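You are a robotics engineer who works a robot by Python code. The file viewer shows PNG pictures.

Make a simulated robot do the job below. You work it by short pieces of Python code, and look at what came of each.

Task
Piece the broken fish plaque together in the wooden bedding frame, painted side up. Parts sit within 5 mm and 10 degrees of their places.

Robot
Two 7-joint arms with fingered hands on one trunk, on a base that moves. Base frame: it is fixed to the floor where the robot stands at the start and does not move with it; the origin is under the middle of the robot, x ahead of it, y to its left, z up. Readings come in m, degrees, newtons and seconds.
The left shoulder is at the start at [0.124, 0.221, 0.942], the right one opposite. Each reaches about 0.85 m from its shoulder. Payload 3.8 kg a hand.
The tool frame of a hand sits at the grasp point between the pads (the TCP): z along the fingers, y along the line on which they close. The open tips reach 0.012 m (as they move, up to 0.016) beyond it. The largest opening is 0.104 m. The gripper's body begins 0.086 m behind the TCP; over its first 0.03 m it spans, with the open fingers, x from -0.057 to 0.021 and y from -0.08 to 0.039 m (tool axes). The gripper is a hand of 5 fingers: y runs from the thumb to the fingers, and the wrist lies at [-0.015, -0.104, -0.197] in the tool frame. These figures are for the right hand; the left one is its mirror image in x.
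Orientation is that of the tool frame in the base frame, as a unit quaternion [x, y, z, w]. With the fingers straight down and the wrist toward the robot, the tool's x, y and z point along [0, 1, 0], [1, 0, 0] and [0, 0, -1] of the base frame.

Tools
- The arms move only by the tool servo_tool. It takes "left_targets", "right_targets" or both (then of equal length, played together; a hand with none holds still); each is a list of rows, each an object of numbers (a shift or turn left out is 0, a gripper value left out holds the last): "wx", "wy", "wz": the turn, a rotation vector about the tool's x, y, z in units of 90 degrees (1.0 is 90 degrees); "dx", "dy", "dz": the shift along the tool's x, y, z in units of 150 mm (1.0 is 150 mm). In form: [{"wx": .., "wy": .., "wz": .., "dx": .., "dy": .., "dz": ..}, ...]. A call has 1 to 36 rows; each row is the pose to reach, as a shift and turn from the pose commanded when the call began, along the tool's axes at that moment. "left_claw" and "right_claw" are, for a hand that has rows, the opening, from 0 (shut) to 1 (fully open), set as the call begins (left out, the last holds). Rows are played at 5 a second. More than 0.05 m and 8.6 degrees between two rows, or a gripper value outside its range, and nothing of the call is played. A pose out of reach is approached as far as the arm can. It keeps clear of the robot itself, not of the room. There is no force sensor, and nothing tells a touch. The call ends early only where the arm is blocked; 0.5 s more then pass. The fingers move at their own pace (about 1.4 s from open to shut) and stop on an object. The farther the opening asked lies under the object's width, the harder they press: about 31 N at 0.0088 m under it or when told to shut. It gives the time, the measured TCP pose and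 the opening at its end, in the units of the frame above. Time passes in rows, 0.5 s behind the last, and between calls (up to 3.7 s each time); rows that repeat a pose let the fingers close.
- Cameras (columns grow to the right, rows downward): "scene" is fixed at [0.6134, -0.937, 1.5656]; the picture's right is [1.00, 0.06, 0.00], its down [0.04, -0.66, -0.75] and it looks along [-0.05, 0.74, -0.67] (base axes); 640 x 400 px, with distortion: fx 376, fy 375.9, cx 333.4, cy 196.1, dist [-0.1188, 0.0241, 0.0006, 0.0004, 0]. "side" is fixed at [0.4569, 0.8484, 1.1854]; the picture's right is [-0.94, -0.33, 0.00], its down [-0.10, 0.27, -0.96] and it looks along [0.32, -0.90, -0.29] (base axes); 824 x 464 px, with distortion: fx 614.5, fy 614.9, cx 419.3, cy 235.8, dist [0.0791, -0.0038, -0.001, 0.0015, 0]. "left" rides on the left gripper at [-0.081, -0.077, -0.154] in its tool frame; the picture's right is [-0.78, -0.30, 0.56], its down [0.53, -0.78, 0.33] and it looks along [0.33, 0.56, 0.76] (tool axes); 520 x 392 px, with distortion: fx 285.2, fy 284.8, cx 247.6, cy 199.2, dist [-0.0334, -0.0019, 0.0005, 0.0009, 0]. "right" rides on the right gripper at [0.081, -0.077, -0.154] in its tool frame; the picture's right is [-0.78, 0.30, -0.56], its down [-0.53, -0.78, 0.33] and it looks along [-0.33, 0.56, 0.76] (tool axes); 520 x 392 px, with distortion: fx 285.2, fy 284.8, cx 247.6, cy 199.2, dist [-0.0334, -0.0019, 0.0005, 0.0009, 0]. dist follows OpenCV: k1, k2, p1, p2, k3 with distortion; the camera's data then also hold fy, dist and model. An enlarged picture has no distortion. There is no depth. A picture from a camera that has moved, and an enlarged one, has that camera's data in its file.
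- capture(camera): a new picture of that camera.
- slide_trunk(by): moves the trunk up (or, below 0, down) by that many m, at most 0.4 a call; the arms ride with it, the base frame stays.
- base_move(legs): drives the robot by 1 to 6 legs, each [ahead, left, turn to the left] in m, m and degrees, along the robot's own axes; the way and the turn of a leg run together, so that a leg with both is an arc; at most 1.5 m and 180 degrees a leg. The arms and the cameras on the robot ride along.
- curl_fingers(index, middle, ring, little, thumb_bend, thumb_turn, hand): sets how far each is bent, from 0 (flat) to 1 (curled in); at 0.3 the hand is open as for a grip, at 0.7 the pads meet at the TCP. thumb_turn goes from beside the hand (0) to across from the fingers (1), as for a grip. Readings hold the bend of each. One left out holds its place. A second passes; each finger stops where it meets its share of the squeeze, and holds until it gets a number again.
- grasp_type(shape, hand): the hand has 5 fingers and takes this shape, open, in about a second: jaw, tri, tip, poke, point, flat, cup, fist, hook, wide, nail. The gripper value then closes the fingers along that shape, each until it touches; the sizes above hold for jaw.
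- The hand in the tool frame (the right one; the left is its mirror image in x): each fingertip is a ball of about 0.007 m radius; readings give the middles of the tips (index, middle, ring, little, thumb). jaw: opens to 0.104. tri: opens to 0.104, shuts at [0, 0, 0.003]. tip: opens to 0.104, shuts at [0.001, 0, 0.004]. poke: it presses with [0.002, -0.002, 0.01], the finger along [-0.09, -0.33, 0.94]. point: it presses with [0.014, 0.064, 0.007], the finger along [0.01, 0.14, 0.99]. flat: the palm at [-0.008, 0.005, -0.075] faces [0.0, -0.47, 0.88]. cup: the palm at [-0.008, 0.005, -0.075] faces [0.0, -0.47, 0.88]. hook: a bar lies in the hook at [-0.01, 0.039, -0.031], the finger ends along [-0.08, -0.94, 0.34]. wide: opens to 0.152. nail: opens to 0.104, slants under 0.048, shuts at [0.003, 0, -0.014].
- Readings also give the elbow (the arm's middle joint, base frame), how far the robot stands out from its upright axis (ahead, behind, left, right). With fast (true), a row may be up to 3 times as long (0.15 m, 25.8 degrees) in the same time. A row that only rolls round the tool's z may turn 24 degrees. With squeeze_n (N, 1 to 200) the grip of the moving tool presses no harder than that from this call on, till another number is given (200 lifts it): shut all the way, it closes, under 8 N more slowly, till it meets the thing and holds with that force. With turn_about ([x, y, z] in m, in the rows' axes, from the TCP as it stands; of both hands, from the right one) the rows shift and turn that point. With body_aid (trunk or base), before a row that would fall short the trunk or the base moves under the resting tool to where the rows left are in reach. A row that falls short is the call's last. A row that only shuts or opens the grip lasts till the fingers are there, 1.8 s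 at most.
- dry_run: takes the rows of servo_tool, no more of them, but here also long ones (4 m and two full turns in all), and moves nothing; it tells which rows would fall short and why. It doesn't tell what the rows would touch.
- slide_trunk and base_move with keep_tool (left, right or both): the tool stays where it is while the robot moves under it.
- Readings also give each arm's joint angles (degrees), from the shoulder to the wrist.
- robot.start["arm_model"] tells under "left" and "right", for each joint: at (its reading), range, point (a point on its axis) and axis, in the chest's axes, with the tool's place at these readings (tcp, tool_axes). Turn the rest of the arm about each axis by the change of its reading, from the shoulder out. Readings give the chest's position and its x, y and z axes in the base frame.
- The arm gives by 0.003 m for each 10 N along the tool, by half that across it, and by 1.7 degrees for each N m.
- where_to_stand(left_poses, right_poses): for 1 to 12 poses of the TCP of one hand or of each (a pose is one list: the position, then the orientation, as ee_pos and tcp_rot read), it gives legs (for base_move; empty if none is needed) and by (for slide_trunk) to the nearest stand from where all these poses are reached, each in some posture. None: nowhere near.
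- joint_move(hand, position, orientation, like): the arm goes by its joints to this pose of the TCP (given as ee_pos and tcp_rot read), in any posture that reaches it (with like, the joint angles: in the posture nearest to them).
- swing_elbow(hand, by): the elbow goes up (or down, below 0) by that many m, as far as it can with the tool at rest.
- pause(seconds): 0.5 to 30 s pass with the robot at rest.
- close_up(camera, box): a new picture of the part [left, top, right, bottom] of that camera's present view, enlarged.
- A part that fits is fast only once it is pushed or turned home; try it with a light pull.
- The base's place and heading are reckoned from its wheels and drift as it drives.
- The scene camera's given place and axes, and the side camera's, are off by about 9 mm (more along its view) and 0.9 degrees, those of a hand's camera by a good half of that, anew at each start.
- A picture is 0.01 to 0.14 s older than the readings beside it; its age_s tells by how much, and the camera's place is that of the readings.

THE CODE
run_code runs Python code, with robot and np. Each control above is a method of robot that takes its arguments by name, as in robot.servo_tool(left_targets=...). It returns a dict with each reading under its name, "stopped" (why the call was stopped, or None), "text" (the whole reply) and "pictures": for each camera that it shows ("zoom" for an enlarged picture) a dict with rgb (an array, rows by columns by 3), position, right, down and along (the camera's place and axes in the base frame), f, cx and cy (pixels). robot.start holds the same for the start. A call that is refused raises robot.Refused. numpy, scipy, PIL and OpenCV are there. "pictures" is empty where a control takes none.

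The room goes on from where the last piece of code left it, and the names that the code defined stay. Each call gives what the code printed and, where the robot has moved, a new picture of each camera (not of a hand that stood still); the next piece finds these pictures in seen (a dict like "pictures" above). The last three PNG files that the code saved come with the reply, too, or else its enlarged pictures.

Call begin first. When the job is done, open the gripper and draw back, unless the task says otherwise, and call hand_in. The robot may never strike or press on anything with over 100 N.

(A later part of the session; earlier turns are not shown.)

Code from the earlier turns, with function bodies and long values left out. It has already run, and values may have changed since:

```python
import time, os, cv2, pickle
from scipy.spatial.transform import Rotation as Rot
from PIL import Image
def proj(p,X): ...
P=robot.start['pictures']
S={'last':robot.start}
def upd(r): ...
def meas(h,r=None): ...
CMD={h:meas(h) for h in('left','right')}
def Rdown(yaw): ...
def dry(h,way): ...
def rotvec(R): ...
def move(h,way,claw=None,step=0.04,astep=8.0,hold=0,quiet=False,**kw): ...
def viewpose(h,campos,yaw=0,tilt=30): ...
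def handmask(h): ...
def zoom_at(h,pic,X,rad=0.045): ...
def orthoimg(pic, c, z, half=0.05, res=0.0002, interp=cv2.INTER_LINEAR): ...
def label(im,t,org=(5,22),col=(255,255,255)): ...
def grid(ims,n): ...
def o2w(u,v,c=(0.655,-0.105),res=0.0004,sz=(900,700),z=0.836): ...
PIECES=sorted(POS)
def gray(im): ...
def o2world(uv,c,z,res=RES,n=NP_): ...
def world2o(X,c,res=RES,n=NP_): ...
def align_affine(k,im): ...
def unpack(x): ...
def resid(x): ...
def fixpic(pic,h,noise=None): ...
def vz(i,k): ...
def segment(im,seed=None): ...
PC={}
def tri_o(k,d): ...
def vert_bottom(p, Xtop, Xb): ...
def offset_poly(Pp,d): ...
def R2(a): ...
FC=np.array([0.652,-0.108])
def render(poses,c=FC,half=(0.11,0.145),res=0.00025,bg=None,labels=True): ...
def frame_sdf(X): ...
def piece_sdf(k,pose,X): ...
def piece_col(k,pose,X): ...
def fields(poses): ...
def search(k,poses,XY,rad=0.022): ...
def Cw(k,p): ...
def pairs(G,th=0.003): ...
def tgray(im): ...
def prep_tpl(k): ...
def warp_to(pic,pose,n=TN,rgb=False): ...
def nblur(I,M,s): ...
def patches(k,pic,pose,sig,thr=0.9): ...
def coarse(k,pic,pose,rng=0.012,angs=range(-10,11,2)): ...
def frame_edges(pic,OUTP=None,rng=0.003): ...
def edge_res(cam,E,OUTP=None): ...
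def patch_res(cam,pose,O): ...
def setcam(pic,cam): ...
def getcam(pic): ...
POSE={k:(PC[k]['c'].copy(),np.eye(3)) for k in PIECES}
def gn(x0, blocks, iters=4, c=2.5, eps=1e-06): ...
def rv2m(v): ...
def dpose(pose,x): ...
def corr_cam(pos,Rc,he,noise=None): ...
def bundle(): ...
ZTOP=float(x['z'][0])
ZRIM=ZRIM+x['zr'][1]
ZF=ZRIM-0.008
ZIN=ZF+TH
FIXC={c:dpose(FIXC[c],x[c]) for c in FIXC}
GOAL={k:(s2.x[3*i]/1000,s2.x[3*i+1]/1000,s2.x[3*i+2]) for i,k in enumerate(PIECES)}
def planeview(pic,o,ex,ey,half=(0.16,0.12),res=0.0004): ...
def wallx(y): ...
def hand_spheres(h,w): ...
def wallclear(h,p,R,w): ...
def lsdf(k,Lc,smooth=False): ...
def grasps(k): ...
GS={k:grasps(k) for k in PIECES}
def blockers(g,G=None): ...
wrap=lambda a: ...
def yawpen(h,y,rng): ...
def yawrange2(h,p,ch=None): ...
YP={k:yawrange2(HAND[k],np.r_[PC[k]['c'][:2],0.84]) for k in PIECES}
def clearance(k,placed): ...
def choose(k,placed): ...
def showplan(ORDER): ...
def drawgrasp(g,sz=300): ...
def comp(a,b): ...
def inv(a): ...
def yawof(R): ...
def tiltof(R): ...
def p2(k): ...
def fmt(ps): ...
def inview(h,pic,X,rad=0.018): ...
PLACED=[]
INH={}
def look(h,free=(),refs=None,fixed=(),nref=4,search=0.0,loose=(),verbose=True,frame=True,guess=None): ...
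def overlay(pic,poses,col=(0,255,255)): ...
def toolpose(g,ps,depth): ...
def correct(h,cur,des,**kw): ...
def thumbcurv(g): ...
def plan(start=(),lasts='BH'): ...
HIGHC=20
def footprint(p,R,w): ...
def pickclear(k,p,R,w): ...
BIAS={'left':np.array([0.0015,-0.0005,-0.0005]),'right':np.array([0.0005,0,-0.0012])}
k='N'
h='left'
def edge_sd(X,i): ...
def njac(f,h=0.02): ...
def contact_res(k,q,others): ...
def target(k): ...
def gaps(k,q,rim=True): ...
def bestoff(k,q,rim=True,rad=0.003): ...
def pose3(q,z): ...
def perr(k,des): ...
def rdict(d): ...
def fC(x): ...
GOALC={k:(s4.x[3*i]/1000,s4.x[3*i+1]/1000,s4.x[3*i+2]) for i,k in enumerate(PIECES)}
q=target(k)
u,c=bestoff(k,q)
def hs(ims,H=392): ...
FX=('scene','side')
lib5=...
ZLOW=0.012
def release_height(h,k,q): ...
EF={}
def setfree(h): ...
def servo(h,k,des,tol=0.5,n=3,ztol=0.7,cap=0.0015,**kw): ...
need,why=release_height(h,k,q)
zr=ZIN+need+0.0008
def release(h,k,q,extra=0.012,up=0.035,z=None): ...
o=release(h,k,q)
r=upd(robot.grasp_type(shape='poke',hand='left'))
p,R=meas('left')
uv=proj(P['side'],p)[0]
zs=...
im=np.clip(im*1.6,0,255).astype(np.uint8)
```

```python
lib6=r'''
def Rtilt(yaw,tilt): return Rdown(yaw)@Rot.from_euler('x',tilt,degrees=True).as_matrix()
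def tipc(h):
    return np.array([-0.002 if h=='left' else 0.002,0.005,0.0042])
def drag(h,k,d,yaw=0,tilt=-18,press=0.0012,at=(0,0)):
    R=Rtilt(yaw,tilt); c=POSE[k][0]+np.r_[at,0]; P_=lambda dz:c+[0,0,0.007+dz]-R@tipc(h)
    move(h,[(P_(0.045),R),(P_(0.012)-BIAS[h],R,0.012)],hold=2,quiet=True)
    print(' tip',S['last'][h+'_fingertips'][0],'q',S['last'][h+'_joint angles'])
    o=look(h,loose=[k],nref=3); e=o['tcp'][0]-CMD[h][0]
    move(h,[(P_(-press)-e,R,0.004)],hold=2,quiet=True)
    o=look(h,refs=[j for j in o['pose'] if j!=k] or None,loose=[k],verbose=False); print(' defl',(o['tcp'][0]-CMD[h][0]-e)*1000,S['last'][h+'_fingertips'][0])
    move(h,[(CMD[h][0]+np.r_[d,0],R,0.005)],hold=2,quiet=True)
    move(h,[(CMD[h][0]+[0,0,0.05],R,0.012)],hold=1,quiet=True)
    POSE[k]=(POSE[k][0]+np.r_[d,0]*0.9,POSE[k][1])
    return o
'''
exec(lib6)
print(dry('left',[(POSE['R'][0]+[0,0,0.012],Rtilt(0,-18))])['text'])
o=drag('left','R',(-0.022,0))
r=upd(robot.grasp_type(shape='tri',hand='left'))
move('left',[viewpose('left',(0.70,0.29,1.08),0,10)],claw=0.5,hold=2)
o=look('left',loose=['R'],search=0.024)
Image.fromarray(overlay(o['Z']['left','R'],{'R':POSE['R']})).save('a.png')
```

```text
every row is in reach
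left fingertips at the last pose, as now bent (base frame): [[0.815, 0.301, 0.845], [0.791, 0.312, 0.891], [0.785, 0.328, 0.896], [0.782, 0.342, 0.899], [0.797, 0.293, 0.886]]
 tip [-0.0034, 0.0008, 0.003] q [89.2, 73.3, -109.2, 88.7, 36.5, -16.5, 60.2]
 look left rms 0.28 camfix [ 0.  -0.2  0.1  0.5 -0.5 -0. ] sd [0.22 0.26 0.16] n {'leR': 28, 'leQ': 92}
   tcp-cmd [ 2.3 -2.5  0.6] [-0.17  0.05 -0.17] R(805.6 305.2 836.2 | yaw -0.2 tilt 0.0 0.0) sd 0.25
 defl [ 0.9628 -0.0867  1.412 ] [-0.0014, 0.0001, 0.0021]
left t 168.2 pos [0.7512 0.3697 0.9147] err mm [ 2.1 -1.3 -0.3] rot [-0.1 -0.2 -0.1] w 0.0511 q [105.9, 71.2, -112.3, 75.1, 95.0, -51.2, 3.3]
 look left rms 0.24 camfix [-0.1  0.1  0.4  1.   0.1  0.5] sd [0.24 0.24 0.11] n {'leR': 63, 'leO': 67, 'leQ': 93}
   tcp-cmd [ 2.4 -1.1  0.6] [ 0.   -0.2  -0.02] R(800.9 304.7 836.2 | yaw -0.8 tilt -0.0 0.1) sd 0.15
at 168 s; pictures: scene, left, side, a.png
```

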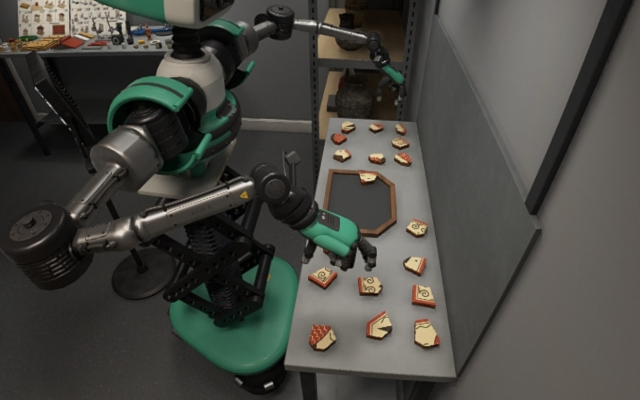

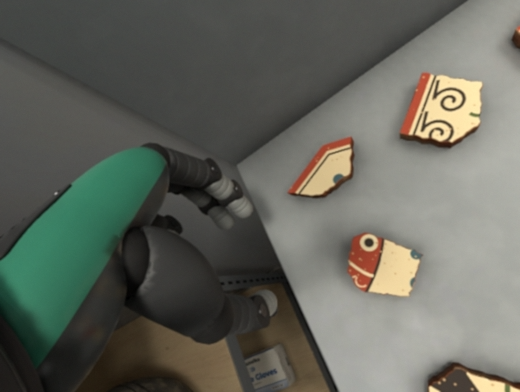

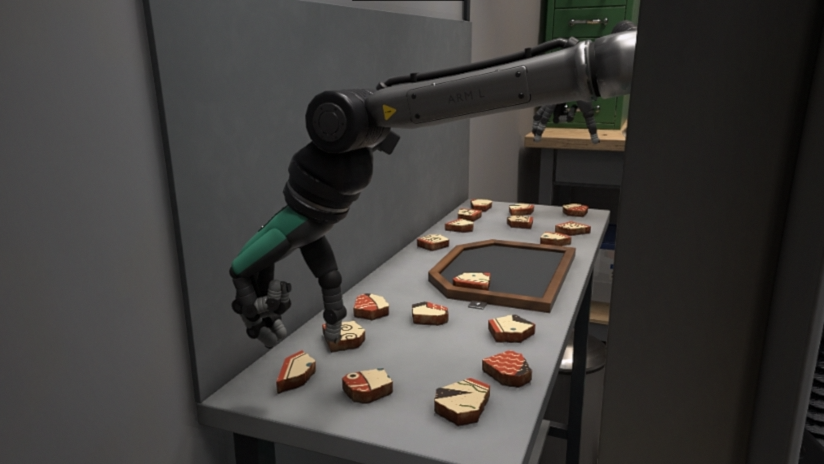

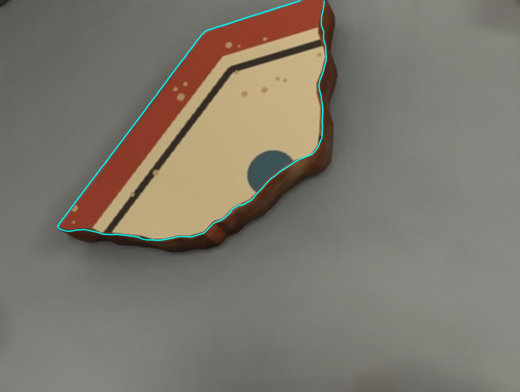

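```python
lib7=r'''
def tipc(h): return np.array([-0.002 if h=='left' else 0.002,0.0005,0.003])
def yaw_of_tool(R): return np.degrees(np.arctan2(R[1,1],R[0,1]))
def travel(h,p,R,zsafe=0.905,claw=None,step=0.035,astep=7):
    p0,Ra=CMD[h]; zs=max(zsafe,min(p0[2],0.95),p[2]); way=[]
    if zs-p0[2]>0.002: way.append((np.r_[p0[:2],zs],Ra,0.02))
    y0,y1=yaw_of_tool(Ra),yaw_of_tool(R); n=int(abs(y1-y0)//60)+1
    Ta,Tb=Rdown(y0).T@Ra,Rdown(y1).T@R; rv=rotvec(Ta.T@Tb); w=S['last'][h+'_gripper_width'] if claw is None else max(claw*0.104,S['last'][h+'_gripper_width'])
    N=max(n,int(np.ceil(max(np.linalg.norm(p[:2]-p0[:2])/step,abs(y1-y0)/astep))),1)
    for i in range(1,N+1):
        s=i/N; pi=np.r_[p0[:2]+(p[:2]-p0[:2])*s,zs]; Ri=Rdown(y0+(y1-y0)*s)@Ta@rv2m(rv*s)
        if i<N: pi[0]-=max(0,0.015-wallclear(h,pi,Ri,w))
        way.append((pi,Ri))
    way.append((p,R,0.015))
    return move(h,way,claw=claw,step=0.045,astep=8.4,hold=2,quiet=True)
def pick(h,k,g,top=0.0003,margin=0.013,sq=7,lift=0.03):
    wo=g['w']+margin
    def want(): return toolpose(g,pose3(p2(k),ZIN if k in PLACED else ZTOP),0.0035-top)
    p,R=want(); wc=wallclear(h,p,R,wo); print('pick',k,'yaw %.0f'%yaw_of_tool(R),'w %.1f'%(g['w']*1000),'wall %.0f'%(wc*1000),pickclear(k,p,R,wo))
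    assert wc>0.003
    r=travel(h,p+[-max(0,0.012-wc),0,0.03]-BIAS[h],R,claw=wo/0.104)
    assert not r['stopped']
    o=look(h,loose=[k],search=0.006,nref=3,verbose=False); p,R=want(); print('  hover err',np.round((o['tcp'][0]-CMD[h][0])*1000,1),fmt(POSE[k]),o['cnt'].get((h,k)),'q',r[h+'_joint angles'])
    assert o['cnt'].get((h,k),0)>=8
    pc,Rc=correct(h,o['tcp'],(p,R)); move(h,[(pc+[0,0,0.02],Rc),(pc,Rc,0.007)],hold=2,quiet=True)
    for i in range(3):
        o=look(h,loose=[k],nref=2,verbose=False); p,R=want(); e=(o['tcp'][0]-p)*1000; print('  at grasp err',np.round(e,1))
        if (np.linalg.norm(e[:2])<1.2 and abs(e[2])<0.5) or i==2: break
        pc,Rc=correct(h,o['tcp'],(p,R)); move(h,[(CMD[h][0]+0.7*(pc-CMD[h][0]),Rc)],hold=2,quiet=True)
    r=move(h,[CMD[h]],claw=0,squeeze_n=sq,hold=7,quiet=True)
    INH[k]=(h,comp(inv(o['tcp']),POSE[k]))
    if k in PLACED: PLACED.remove(k)
    r=move(h,[(CMD[h][0]+[-max(0,0.008-wc)*0,0,lift],CMD[h][1])],step=0.008,hold=2,quiet=True)
    o=look(h,free=[k],nref=2,search=0.005,verbose=False); setfree(h)
    print('  lifted',fmt(POSE[k]),'inh',np.round(INH[k][1][0]*1000,1),'w',r[h+'_gripper_width'],'n',o['cnt'].get((h,k)),np.round(np.array(r[h+'_fingertips'])[[0,1,4]]*1000).tolist())
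    return o
def hover(h,k,rad=0.003):
    q=target(k); need,why=release_height(h,k,q); u,c=bestoff(k,q,rim=need<0.0075,rad=rad)
    print('target',k,np.round(np.array(q)-np.array(GOAL[k]),4)*[1000,1000,1],'need %.1f'%(need*1000),why,'off',u*1000,'clr %.1f'%(c*1000),rdict(gaps(k,q)))
    des=pose3((q[0]+u[0],q[1]+u[1],q[2]),ZIN+0.024); pc,Rc=correct(h,POSE[k],des)
    r=travel(h,pc,Rc); assert not r['stopped']
    o=look(h,free=[k],search=0.005,fixed=FX,verbose=False); setfree(h); print('  hover',perr(k,des),'inh',np.round(INH[k][1][0]*1000,1),'q',r[h+'_joint angles'],'rms %.2f'%o['rms'],{j:np.round(o['x'][j][:2]*1000,1).tolist() for j in o['pose'] if j!=k and np.abs(o['x'][j][:2]).max()>0.0004})
    return q,u
def lower(h,k,q,u,extra=0.0008):
    need,why=release_height(h,k,q); zr=ZIN+need+(extra if need>0 else 0.0003)
    o=servo(h,k,pose3((q[0]+u[0],q[1]+u[1],q[2]),max(zr,ZIN+0.018)),tol=0.9,n=2,ztol=1.2,fixed=FX); setfree(h)
    o=servo(h,k,pose3((q[0]+u[0],q[1]+u[1],q[2]),zr),tol=1.5,n=2,ztol=1.0,fixed=FX)
    o=servo(h,k,pose3(q,zr),tol=0.5,n=3,ztol=0.8,cap=0.001,fixed=FX)
    print('  gaps',rdict(gaps(k,p2(k))))
    return o
def show(o,h,k,name='a.png'):
    Image.fromarray(hs([overlay(o['Z'][c,k],{k:POSE[k]}) for c in (h,'scene','side') if (c,k) in o['Z']])).save(name)
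'''
exec(lib7)
k='R'; h='left'
for g in sorted([g for g in GS[k] if not g['blk']&set(PLACED) and abs(wrap(g['phi']))<60],key=lambda g:g['cost'])[:12]:
    p,R=toolpose(g,POSE[k],0.003); print(wrap(g['phi']),round(g['s']*1000),int(g['cost']),np.round(g['ang']),round(wallclear(h,p,R,g['w']+0.011)*1000,1))
```

```text
16 2 12 [-6. -6.  1.] 4.3
16 1 13 [-6. -6. -1.] 3.9
20 4 13 [-2. -2. -3.] 5.7
20 3 14 [-2. -2. -4.] 5.3
16 3 15 [-6. -6.  1.] 4.6
16 0 16 [-6. -6. -4.] 3.6
12 0 16 [-10. -10.   5.] 3.0
20 2 17 [-2. -2. -6.] 5.0
12 1 17 [-10. -10.   5.] 3.4
12 -1 18 [ -9. -10.   2.] 2.7
20 5 18 [-2. -2. -4.] 6.1
24 5 19 [ 2.  2. -7.] 7.0
at 168 s; pictures: none, as the robot has not moved
```

```python
g=[g for g in GS[k] if g['phi']==20 and round(g['s']*1000)==4][0]
o=pick(h,k,g,margin=0.011)
show(o,h,k,'b.png')
```

```text
pick R yaw 19 w 32.4 wall 6 {}
  hover err [ 1.6 -0.5  0.3] (801.0 304.8 836.2 | yaw -0.9 tilt -0.0 0.0) 55 q [104.0, 64.2, -119.5, 84.4, 63.1, -42.2, 56.8]
  at grasp err [ 0.9  0.3 -0.4]
  lifted (799.6 303.5 866.7 | yaw 0.8 tilt -0.2 0.3) inh [-4.1 -1.1  0.4] w 0.0268 n 46 [[-7.0, 21.0, 4.0], [8.0, 20.0, 4.0], [0.0, -22.0, 4.0]]
at 176 s; pictures: scene, left, side, b.png
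```

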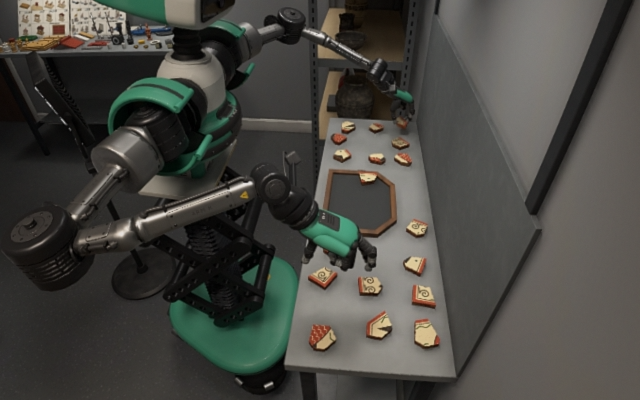

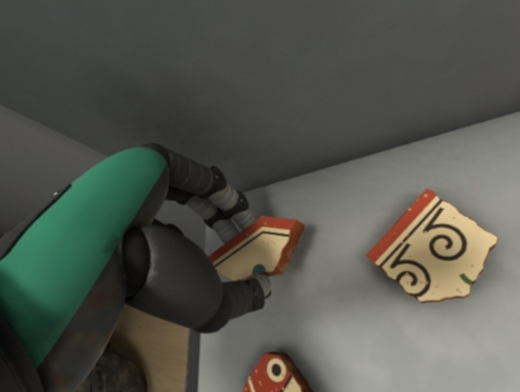

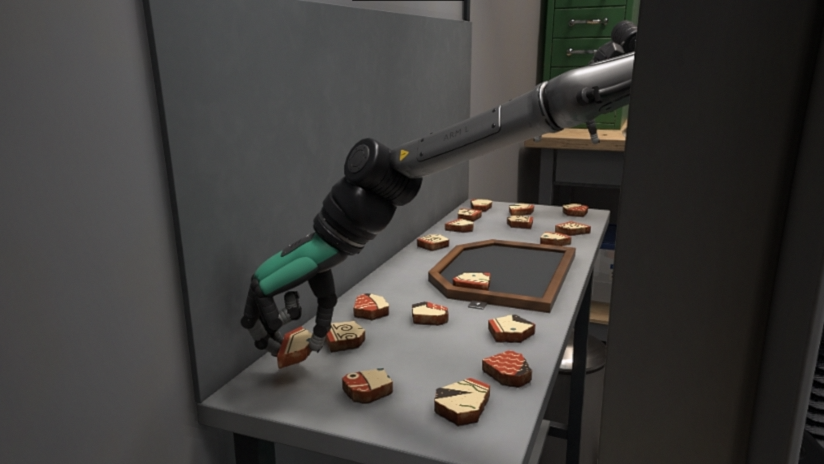

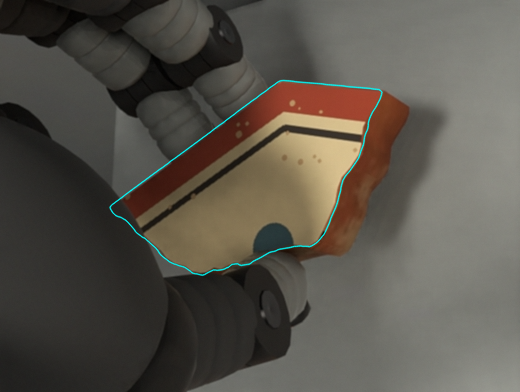

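```python
lib7=lib7.replace("if zs-p0[2]>0.002: way.append((np.r_[p0[:2],zs],Ra,0.02))","if zs-p0[2]>0.002: way.append((np.r_[p0[0]-max(0,0.016-wallclear(h,p0,Ra,S['last'][h+'_gripper_width'])),p0[1],zs],Ra,0.02))"); exec(lib7)
q,u=hover(h,k)
o=lower(h,k,q,u); show(o,h,k)
```

```text
target R [-0.2    1.     0.594] need 3.4 rim off [-0.  -2.5] clr 0.8 {'N': 0.1, '#1': 0.3, '#2': 0.8}
  hover (array([-1.3723,  0.9723, -1.2175]), array([-0.3603,  0.4866,  0.0398])) inh [-4.4 -1.3  0.2] q [98.6, 25.1, -112.2, 101.0, 54.1, -86.0, 120.3] rms 0.45 {}
  servo R err [ 1.  -1.1 -0.4] [ 0.2 -0.4  0.1] n [46, 46, 44] rms 0.73 sd 0.07 defl [ 0.9 -1.2 -0.3] inh [-4.4 -1.3  0.2] {}
  servo R err [ 0.9 -0.2  0.1] [ 0.2 -0.3  0. ] n [46, 45, 44] rms 0.43 sd 0.07 defl [ 1.7 -1.1 -0.2] inh [-4.4 -1.3  0.2] {}
  servo R err [ 1.  -1.   1.7] [0.9 0.2 1.8] n [46, 43, 44] rms 0.33 sd 0.07 defl [ 0.7 -0.4  1.6] inh [-5.1 -1.4  0.1] {}
  servo R err [-1.3 -0.2  0.3] [ 0.1  0.1 -1.3] n [44, 44, 45] rms 0.31 sd 0.07 defl [-0.4 -0.9  1.4] inh [-4.6 -1.5  0.2] {}
  servo R err [ 0.5 -0.6  0.6] [-0.4  0.  -0.1] n [46, 47, 47] rms 0.28 sd 0.07 defl [ 0.3 -1.   1.2] inh [-4.6 -1.6  0.1] {}
  servo R err [ 0.8  0.2 -0.1] [-0.2  0.  -0.1] n [44, 45, 46] rms 0.29 sd 0.07 defl [ 1.1 -0.6  0.9] inh [-4.6 -1.5  0.2] {}
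  servo R err [0.1 0.  0.6] [-0.3  0.  -0.1] n [46, 44, 45] rms 0.29 sd 0.07 defl [ 1.  -0.4  1.3] inh [-4.6 -1.6  0.2] {}
  gaps {'N': 0.3, '#1': 0.2, '#2': 0.8}
at 185 s; pictures: scene, left, side, a.png
```

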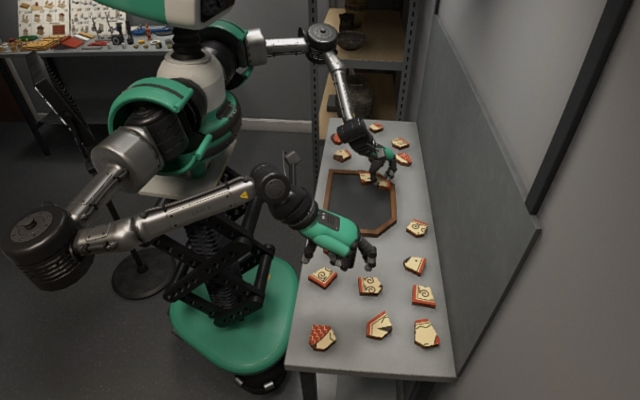

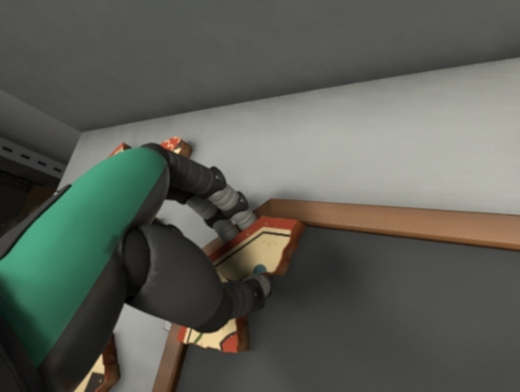

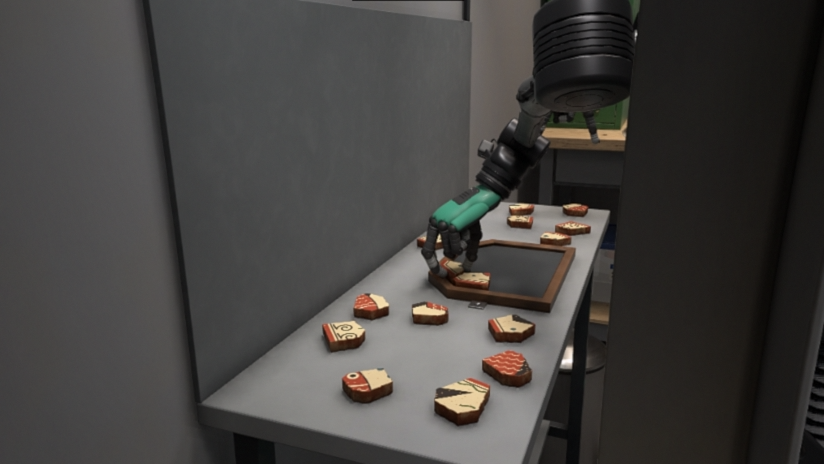

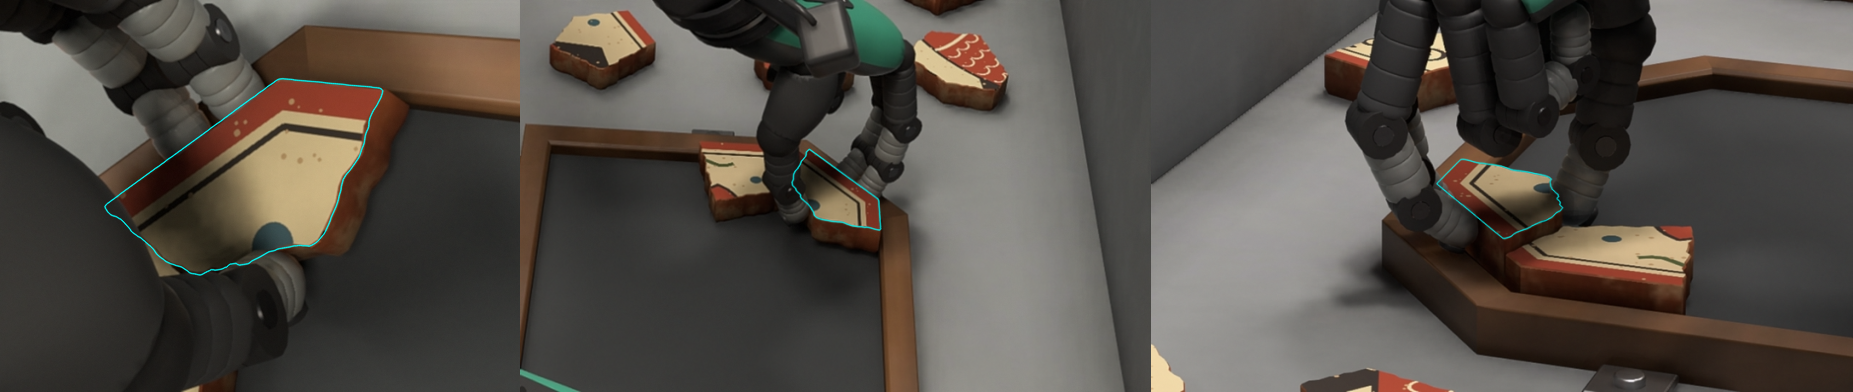

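```python
def status():
    print('placed:',' '.join('%s(%.1f %.1f %.1f)'%(k,(p2(k)[0]-GOAL[k][0])*1000,(p2(k)[1]-GOAL[k][1])*1000,wrap(p2(k)[2]-GOAL[k][2])) for k in PLACED))
def finish(h,k,q):
    o=release(h,k,q); PLACED.append(k)
    for j in o['pose']:
        if j in PLACED and j!=k and o['cnt'].get((h,j),0)>=20: POSE[j]=o['pose'][j]
    print('  gaps',rdict(gaps(k,p2(k)))); status(); show(o,h,k); return o
move(h,[(CMD[h][0]+[0,0,0.001],CMD[h][1])],quiet=True)
o=finish(h,k,q)
k='O'
for g in sorted(GS[k],key=lambda g:g['tot']+(HIGHC if g['blk']&set(PLACED) else 0))[:1]+sorted([g for g in GS[k] if g['how']==''],key=lambda g:g['tot'])[:6]:
    print(wrap(g['phi']),int(wrap(g['phi']+GOAL[k][2])),int(g['cost']),int(g['tot']),g['how'],''.join(g['blk']),np.round(g['ang']))
```

```text
look left rms 0.33 camfix [ 0.5 -0.6  0.6 -1.  -0.5  2. ] sd [0.21 0.21 0.19] n {'leR': 57, 'leN': 19, 'le#0': 13, 'le#2': 33, 'scR': 55, 'siR': 57, 'wide': 51}
   tcp-cmd [-0.3 -1.2  0.2] [-0.04  0.02 -0.22] R(715.2 -38.6 844.2 | yaw 18.9 tilt -0.0 0.0) sd 0.06
  released R (array([-0.5158, -0.2573,  0.0922]), array([-0.0216,  0.0469,  0.357 ]))
  gaps {'N': -0.3, '#1': 0.8, '#2': 1.2}
placed: N(-0.6 0.3 0.4) R(-0.7 0.8 1.0)
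-136 24 10 26 RG RP [ 6. -2. -1.]
52 -147 16 41  RPK [ 2. -1. -9.]
52 -147 16 41  RPK [ 2.  0. -9.]
52 -147 17 43  RPK [  4.  -1. -10.]
52 -147 18 43  RPK [ 3. -3. -9.]
52 -147 18 43  RPK [  7.  -3. -11.]
56 -143 22 45  RPK [ 7.  1. -7.]
at 189 s; pictures: scene, left, side, a.png
```

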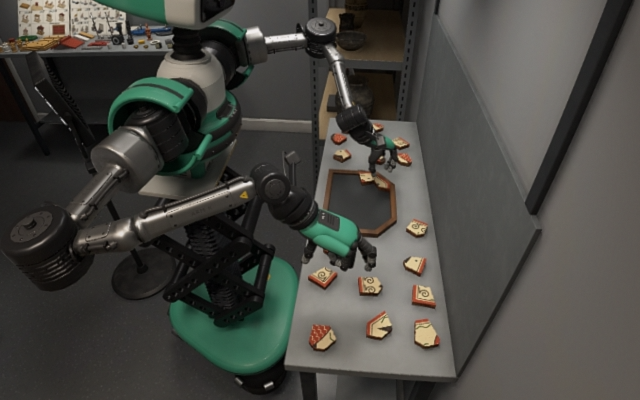

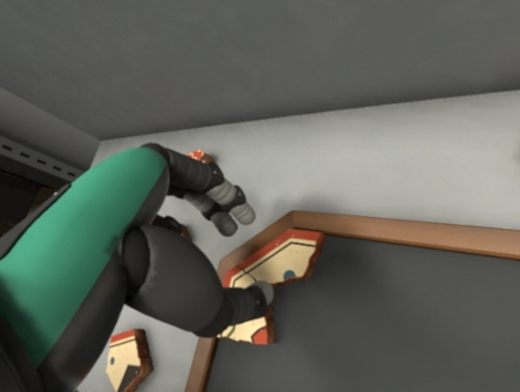

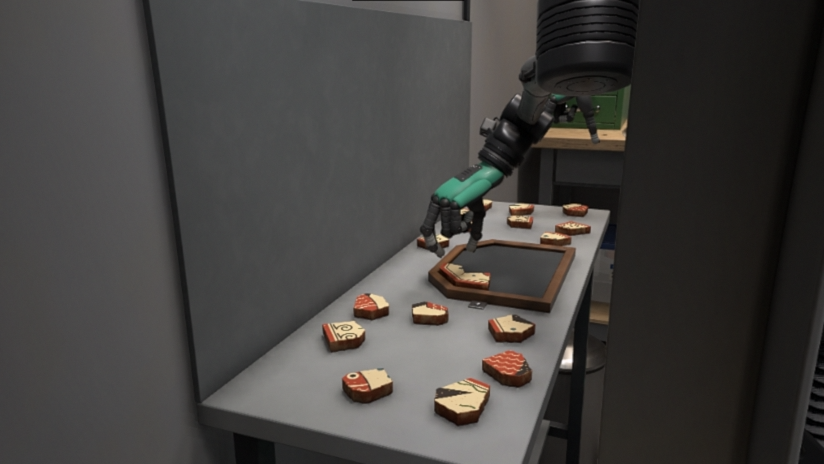

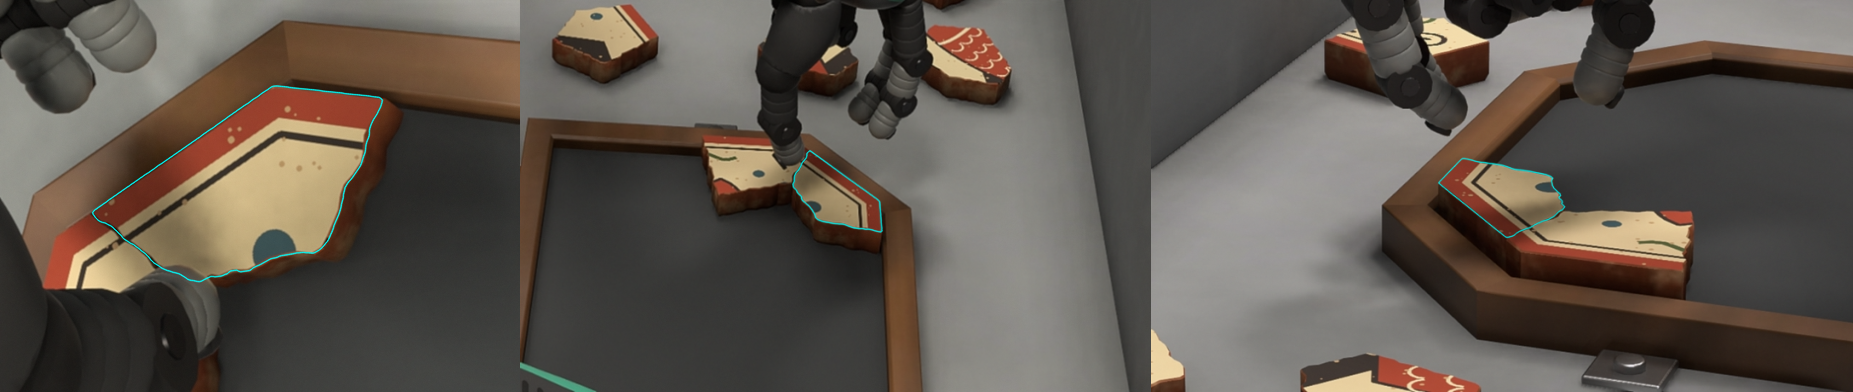

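```python
lib8=r'''
def comfy(h,y):
    u=wrap(y) if h=='right' else -wrap(y)
    return 0.03*abs(u-25)+max(0,u-95)*0.6+max(0,-u-50)*0.6
def pickcost(h,k,g,q=None):
    q=q or p2(k); p,R=toolpose(g,pose3(q,ZTOP),0.003); y=wrap(g['phi']+q[2])
    if wallclear(h,p,R,g['w']+0.012)<0.004: return 1e3
    rng=YP[k] if abs(q[0]-PC[k]['c'][0])+abs(q[1]-PC[k]['c'][1])<0.04 else (-120,120)
    return comfy(h,y)+(0 if rng[0]<=y<=rng[1] else 1e3)
def plan_regrasp(h,k,g2,spot,h2=None):
    h2=h2 or h; best=None; a0=p2(k)[2]
    c1=sorted([(g['cost']+pickcost(h,k,g),i) for i,g in enumerate(GS[k])])[:60]
    for c,i in c1:
        g=GS[k][i]
        if c>500: break
        p,R=toolpose(g,POSE[k],0.003); pcx=pickclear(k,p,R,g['w']+0.013)
        if pcx and min(pcx.values())<3: continue
        for th in range(-150,151,10):
            y1=wrap(g['phi']+a0)+th
            if abs(y1)>150: continue
            cc=c+comfy(h,y1)+comfy(h2,g2['phi']+a0+th)+0.01*abs(th)
            if best is None or cc<best[0]: best=(cc,g,(spot[0],spot[1],wrap(a0+th)))
    cc,g,q=best
    for hh,gg in ((h,g),(h2,g2)):
        p,R=toolpose(gg,pose3(q,ZTOP),0.003); print('  at spot: yaw %.0f'%yaw_of_tool(R),'wall %.0f'%(1000*wallclear(hh,p,R,gg['w']+0.013)),pickclear(k,p,R,gg['w']+0.013))
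    W=Cw(k,q); print('  cost',round(cc),'g1',wrap(g['phi']),int(g['cost']),'piece clear',min(round(piece_sdf(j,p2(j),W).min()*1000) for j in PIECES if j!=k))
    return g,q
def putdown(h,k,q):
    des=pose3(q,ZTOP+0.02); pc,Rc=correct(h,POSE[k],des); r=travel(h,pc,Rc); assert not r['stopped']
    o=look(h,free=[k],search=0.005,nref=3,verbose=False); setfree(h)
    o=servo(h,k,pose3(q,ZTOP+0.0003),tol=3,n=2,ztol=0.9,nref=3)
    return release(h,k,q,z=ZTOP)
'''
exec(lib8)
k='O'; h='left'; g2=choose(k,PLACED); print(g2['phi'])
g1,qs=plan_regrasp(h,k,g2,(0.69,0.215))
o=pick(h,k,g1)
o=putdown(h,k,qs); show(o,h,k)
```

```text
224
  at spot: yaw -6 wall 111 {}
  at spot: yaw -86 wall 113 {}
  cost 21 g1 -56 17 piece clear 12
pick O yaw -56 w 43.6 wall 88 {}
  hover err [ 1.  -2.2  0.1] (710.2 307.9 836.2 | yaw -0.0 tilt -0.0 0.0) 58 q [97.2, 71.4, -112.6, 71.7, 135.5, -54.5, -75.6]
  at grasp err [ 0.2  0.9 -0.4]
  lifted (709.8 308.6 867.7 | yaw -0.9 tilt -0.0 -0.1) inh [-4.6  1.1 -0.3] w 0.039 n 57 [[-9.0, 27.0, 4.0], [10.0, 26.0, 4.0], [0.0, -28.0, 2.0]]
  servo O err [-0.8 -1.1  0.6] [ 1.1 -0.1  0.8] n [56, None, None] rms 0.25 sd 0.18 defl [-0.5 -0.7  0.4] inh [-5.   0.9 -0.4] {}
 look left rms 0.25 camfix [-0.3 -0.2 -0.3  1.3 -0.4 -0. ] sd [0.16 0.23 0.18] n {'leO': 59, 'leQ': 66, 'leM': 62, 'leP': 77}
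   tcp-cmd [ 0.9 -1.   1.4] [ 0.16  0.   -0.3 ] O(689.2 213.9 836.3 | yaw 50.5 tilt -0.1 0.1) sd 0.21
  released O (array([-0.7581, -1.1337,  0.0924]), array([-0.0567,  0.0828,  0.4609]))
at 207 s; pictures: scene, left, side, a.png
```

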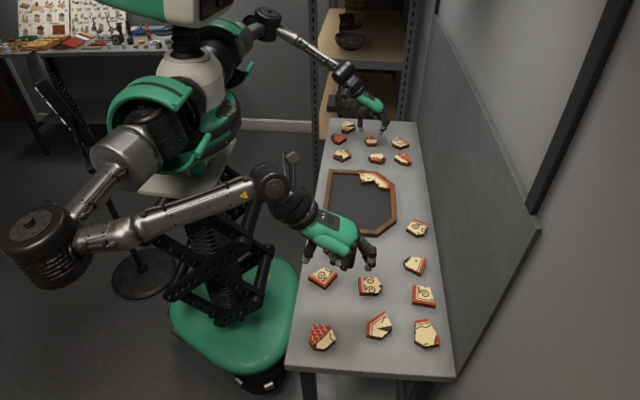

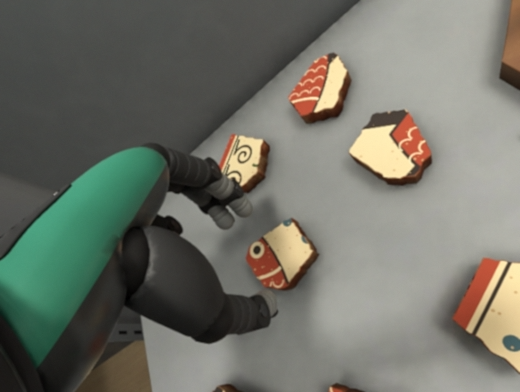

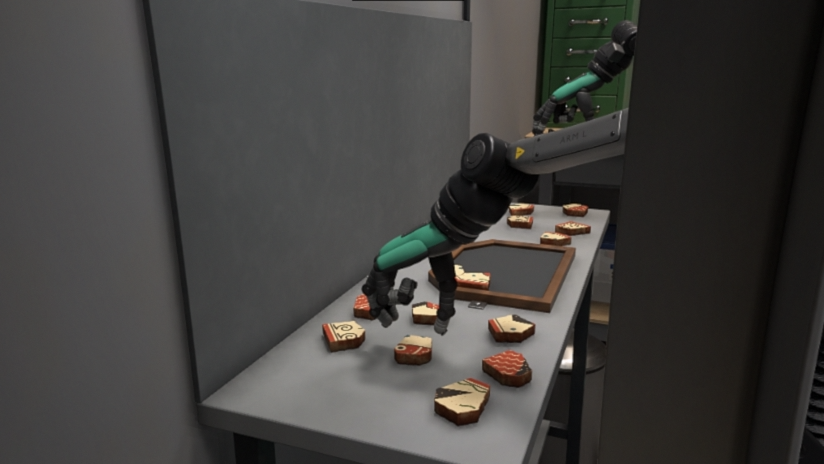

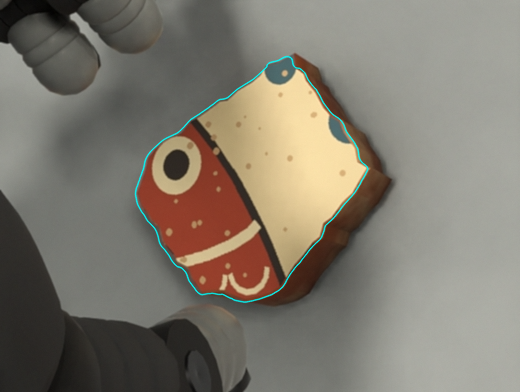

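```python
o=pick(h,k,g2,top=0.0006)
q,u=hover(h,k)
o=lower(h,k,q,u); show(o,h,k)
```

```text
pick O yaw -86 w 49.4 wall 114 {}
  hover err [ 1.3 -2.8  0.4] (689.2 213.9 836.3 | yaw 50.4 tilt -0.1 0.1) 51 q [96.9, 64.8, -110.8, 77.9, 134.6, -64.5, -89.3]
  at grasp err [0.1 1.  0.1]
  lifted (690.0 217.6 866.9 | yaw 51.2 tilt 0.4 1.6) inh [-2.1 -2.7 -0.1] w 0.0439 n 48 [[-9.0, 28.0, 4.0], [8.0, 28.0, 3.0], [-0.0, -31.0, 3.0]]
target O [-0.4     0.3     0.3506] need 12.1 R off [-1.  -2.5] clr 1.6 {'N': -0.0, 'R': -0.1}
  hover (array([0.4609, 0.403 , 1.1872]), array([2.9048, 0.8861, 0.8891])) inh [-1.9 -3.   0.8] q [99.1, 27.6, -111.5, 110.3, 50.3, -85.1, 114.7] rms 0.38 {}
  servo O err [-0.8  1.1 -0.6] [-0.5 -0.8 -2.2] n [51, 43, 48] rms 0.36 sd 0.05 defl [-0.4  0.8 -0.6] inh [-1.5 -3.2  0.8] {}
  servo O err [-0.8  0.3 -0.1] [ 0.1  0.  -0.3] n [50, 42, 46] rms 0.36 sd 0.06 defl [-1.1  1.  -0.6] inh [-1.5 -3.3  0.8] {}
  servo O err [ 0.1 -0.7 -0.2] [-0.3  0.5  1.3] n [50, 43, 46] rms 0.28 sd 0.06 defl [-0.4 -0.2 -0.4] inh [-2.1 -3.1  0.5] {}
  servo O err [-0.3 -0.5 -0.6] [-0.1 -0.   0.1] n [51, 43, 47] rms 0.28 sd 0.05 defl [-0.6 -0.7 -0.9] inh [-2.1 -3.   0.5] {}
  servo O err [ 0.1 -0.8 -0.6] [-0.1 -0.   0.1] n [51, 43, 47] rms 0.26 sd 0.06 defl [-0.2 -1.1 -1.1] inh [-2.1 -3.1  0.5] {}
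  servo O err [ 0.2  0.2 -0.2] [-0.1 -0.   0.1] n [51, 43, 47] rms 0.27 sd 0.06 defl [ 0.  -0.7 -1.1] inh [-2.1 -3.1  0.5] {}
  gaps {'N': -0.1, 'R': -0.3}
at 225 s; pictures: scene, left, side, a.png
```

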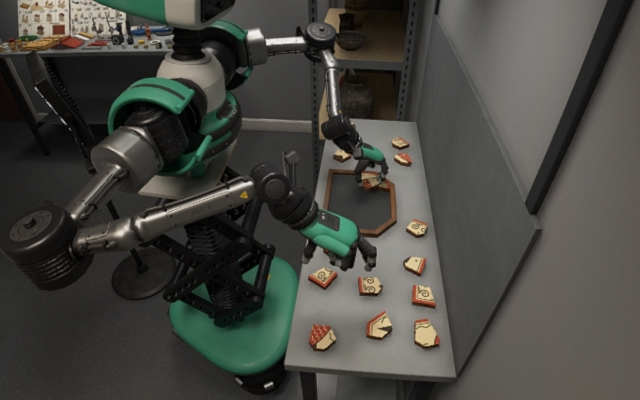

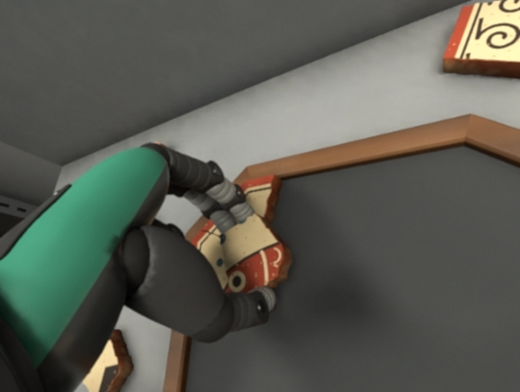

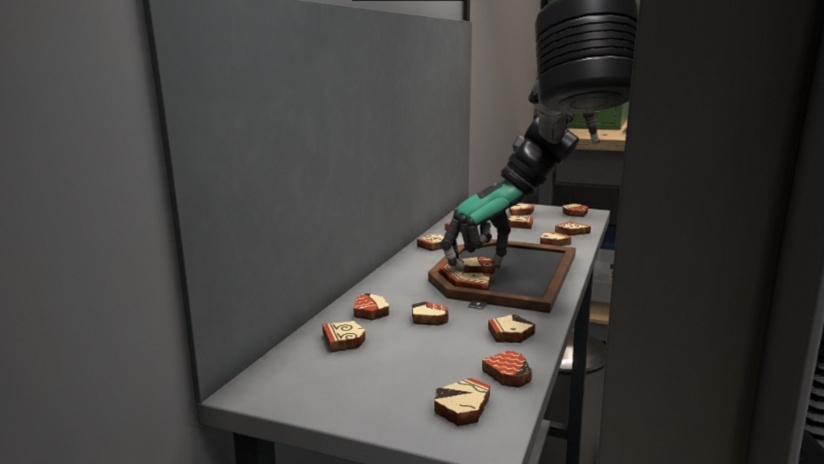

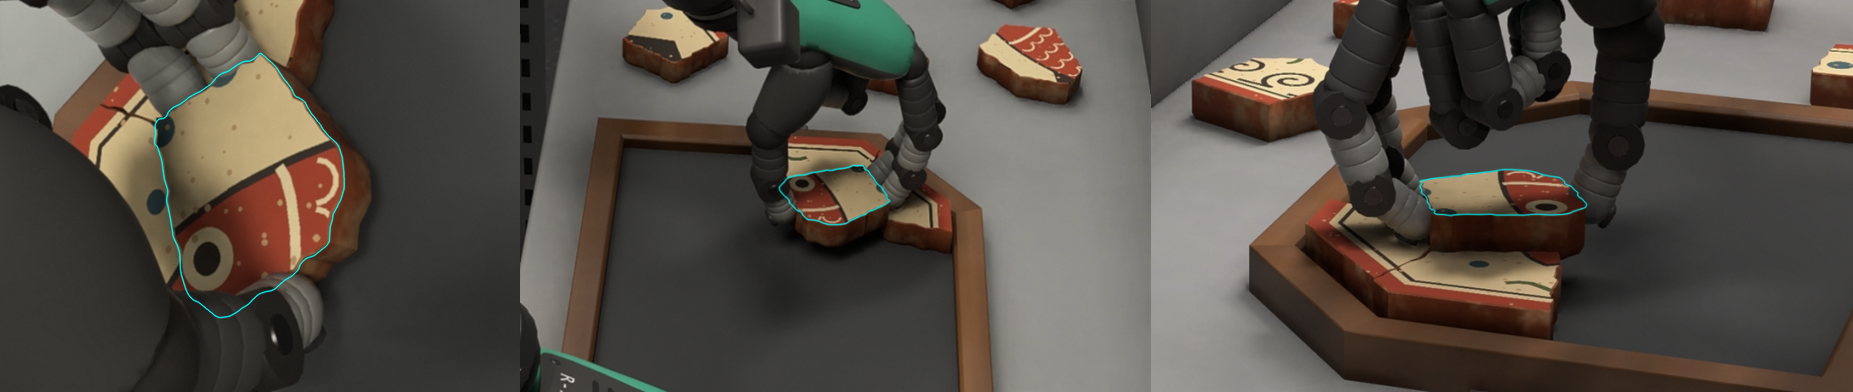

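```python
un=u/np.linalg.norm(u)
move(h,[(CMD[h][0]+np.r_[un*0.0006,0],CMD[h][1])],hold=2,quiet=True)
o=look(h,free=[k],fixed=FX,verbose=False); print(perr(k,pose3(q,ZIN)))
o=finish(h,k,q)
```

```text
(array([-0.5912, -0.0167, 11.8535]), array([ 0.0037, -0.0498,  0.3321]))
 look left rms 0.30 camfix [ 0.6 -0.2 -0.3  0.7 -0.6  1.2] sd [0.14 0.13 0.11] n {'leO': 62, 'leR': 55, 'leN': 42, 'leF': 73, 'le#0': 8, 'le#2': 23, 'scO': 49, 'siO': 53, 'wide': 56}
   tcp-cmd [ 1.2 -1.3  0.5] [-0.06  0.14 -0.02] O(677.0 -58.1 844.2 | yaw 158.9 tilt -0.0 -0.1) sd 0.04
  released O (array([-0.5299, -2.2273,  0.0594]), array([-0.0157, -0.0643, -2.1401]))
  gaps {'N': 1.9, 'R': 0.9}
placed: N(-0.7 0.5 0.4) R(-0.6 0.8 0.8) O(-1.0 -1.9 -1.8)
at 229 s; pictures: scene, left, side, a.png
```

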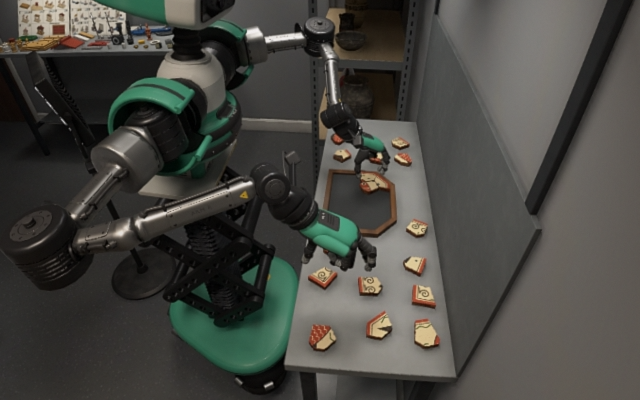

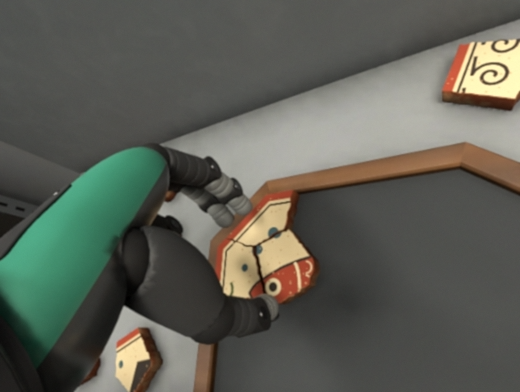

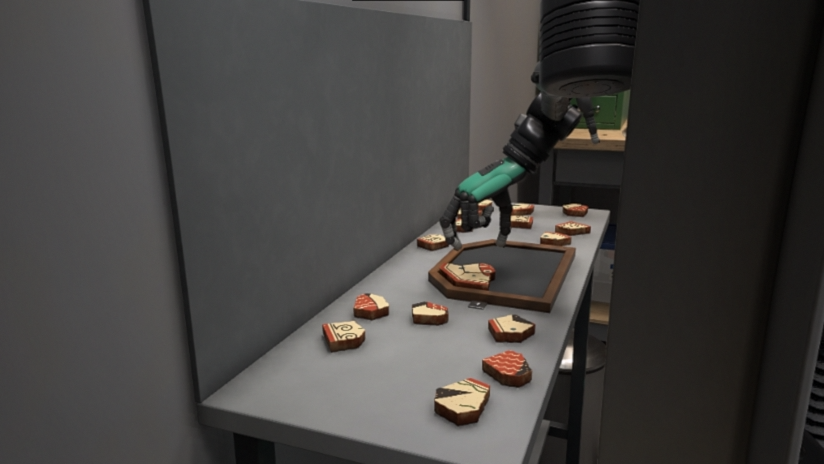

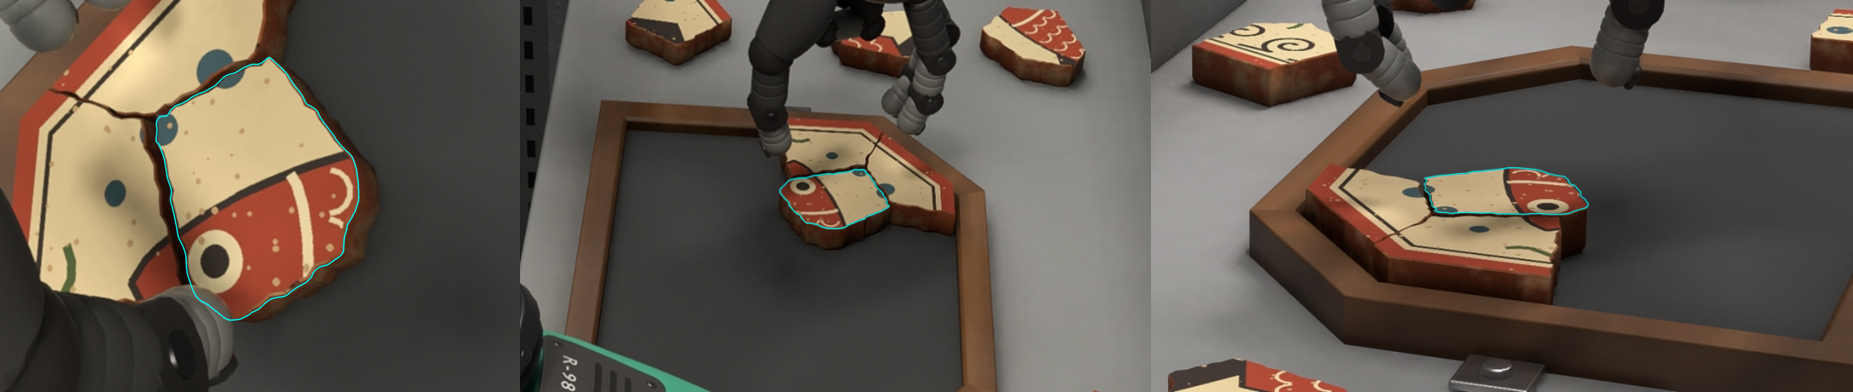

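```python
lib9=r'''
def shape(h,s):
    if S['last'][h+'_shape']!=s:
        upd(robot.grasp_type(shape=s,hand=h))
        if s=='poke': upd(robot.pause(seconds=1.0))
def pushplan(k,ang,lat=0.0,over=0.002,goal=None):
    d=np.array([np.cos(np.radians(ang)),np.sin(np.radians(ang))]); n=np.array([-d[1],d[0]]); q=p2(k); goal=goal or GOALC[k]
    s=np.arange(0,0.05,0.0002); L=np.array(q[:2])+n*lat-s[:,None]*d
    a=L[(piece_sdf(k,q,L)>0.0115).argmax()]; c=L[(piece_sdf(k,q,L)>0.0065).argmax()]; b=L[(piece_sdf(k,goal,L)>0.0065).argmax()]
    b=c+d*(max(0,(b-c)@d)+over)
    path=np.linspace(a,b,8); cl={j:round(float(piece_sdf(j,p2(j),path).min()*1000-7),1) for j in PLACED if j!=k}; cl['#']=round(float(frame_sdf(path).min()*1000-7),1)
    e=1e-3; gr=np.array([piece_sdf(k,q,c[None]+[e,0])[0]-piece_sdf(k,q,c[None]-[e,0])[0],piece_sdf(k,q,c[None]+[0,e])[0]-piece_sdf(k,q,c[None]-[0,e])[0]])
    print('push',k,'dir',ang,'face normal %.0f'%np.degrees(np.arctan2(-gr[1],-gr[0])),'travel after touch %.1f'%(np.linalg.norm(b-c)*1000),{j:v for j,v in cl.items() if v<5})
    return a,b,min(cl.values())
def push(h,k,ang,yaw,lat=0.0,over=0.002,tilt=-22,zc=None,minclear=1.0):
    a,b,cl=pushplan(k,ang,lat,over); assert cl>=minclear
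    R=Rtilt(yaw,tilt); zc=zc or ZF+0.0105; P_=lambda xy,z:np.r_[xy,z]-R@tipc(h)
    if S['last'][h+'_shape']!='poke':
        if CMD[h][0][2]<0.9: move(h,[(np.r_[CMD[h][0][:2],0.9],CMD[h][1])],quiet=True)
        shape(h,'poke')
    r=travel(h,P_(a,ZIN+0.018)-BIAS[h],R,zsafe=0.885); assert not r['stopped']
    o=look(h,verbose=False,nref=3); e=o['tcp'][0]-CMD[h][0]; tip=np.array(r[h+'_fingertips'][0])
    move(h,[(P_(a,ZIN+0.016)-e,R),(P_(a,zc)-e,R,0.006),(P_(a,zc)-e,R),(P_(b,zc)-e,R,0.0015)],hold=3,quiet=True)
    t=meas(h); tip2=np.array(S['last'][h+'_fingertips'][0]); print('  e',np.round(e*1000,1),'tip',np.round(tip*1000,1),'->',np.round(tip2*1000,1),'end err',np.round((t[0]+t[1]@tip2-np.r_[b,zc])*1000,1))
    move(h,[(P_(a,zc)-e,R,0.003),(P_(a,zc+0.035)-e,R,0.01)],hold=1,quiet=True)
def fixedlook(keys,cams=('scene','side'),verbose=True):
    """poses of lying shards from the two fixed cameras"""
    out={}
    for c in cams:
        pic=setcam(P[c],FIXC[c]); done=[]
        for k in keys:
            z=next((z for z in done if (lambda u,z=z:(u>5).all() and (u<np.array(z['rgb'].shape[1::-1])-5).all())(proj(z,POSE[k][0]+np.c_[PC[k]['C'],np.zeros(len(PC[k]['C']))]@POSE[k][1].T))),None)
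            if z is None: z=setcam(zoom_at(c,pic,POSE[k][0],0.04),FIXC[c]); done.append(z)
            out[c,k]=z
    for k in keys:
        ps=pose3(p2(k),ZIN); x={'a':np.zeros(6)}
        for sig,thr in ((8,0.85),(4,0.9),(2,0.92),(1.5,0.92)):
            B=[(lambda a:a/np.array([0.005,0.005,0.002,0.03,0.03,0.1]),['a'],False)]; n=[]
            for c in cams:
                O=patches(k,out[c,k],dpose(ps,x['a']),sig,thr); n.append(0 if O is None else len(O[0]))
                if O is not None and len(O[0])>=5: B.append((lambda a,O=O,c=c:0.3*patch_res(FIXC[c],dpose(ps,a),O),['a'],True))
            x,sd=gn(x,B,iters=3)
        new=dpose(ps,x['a'])
        if min(n)>=10: POSE[k]=new
        elif max(n)>=15:
            B[0]=(lambda a:a/np.array([0.005,0.005,0.00002,0.0005,0.0005,0.1]),['a'],False); x,sd=gn(x,B,iters=3); POSE[k]=dpose(ps,x['a'])
        if verbose and (min(n)<10 or abs(new[0][2]-ZIN)>0.0004 or np.abs(tiltof(new[1])).max()>0.7): print('  fixed',k,n,fmt(new))
    status(); return out
def planpic(Zs=None,name='a.png',cam='scene'):
    z=setcam(zoom_at(cam,setcam(P[cam],FIXC[cam]),np.r_[FC,ZIN],0.135),FIXC[cam])
    im=orthoimg(z,FC,ZIN,(0.11,0.145),0.0003); Image.fromarray(im).save(name)
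'''
exec(lib9)
push('left','O',72,-60)
move('left',[(np.array([0.64,0.12,0.95]),Rdown(-30))],quiet=True)
fixedlook(PLACED); planpic()
```

```text
push O dir 72 face normal 66 travel after touch 5.0 {}
  e [ 1.1 -1.5  0. ] tip [-2.8 -0.1  2.9] -> [-2.8  1.2  3.7] end err [-0.6 -0.7  0.8]
  fixed O [0, 0] (677.0 -58.1 844.2 | yaw 158.9 tilt -0.0 0.0)
placed: N(-0.9 1.5 -0.2) R(-0.1 1.2 -0.1) O(-1.0 -1.9 -1.8)
at 243 s; pictures: scene, left, side, a.png
```

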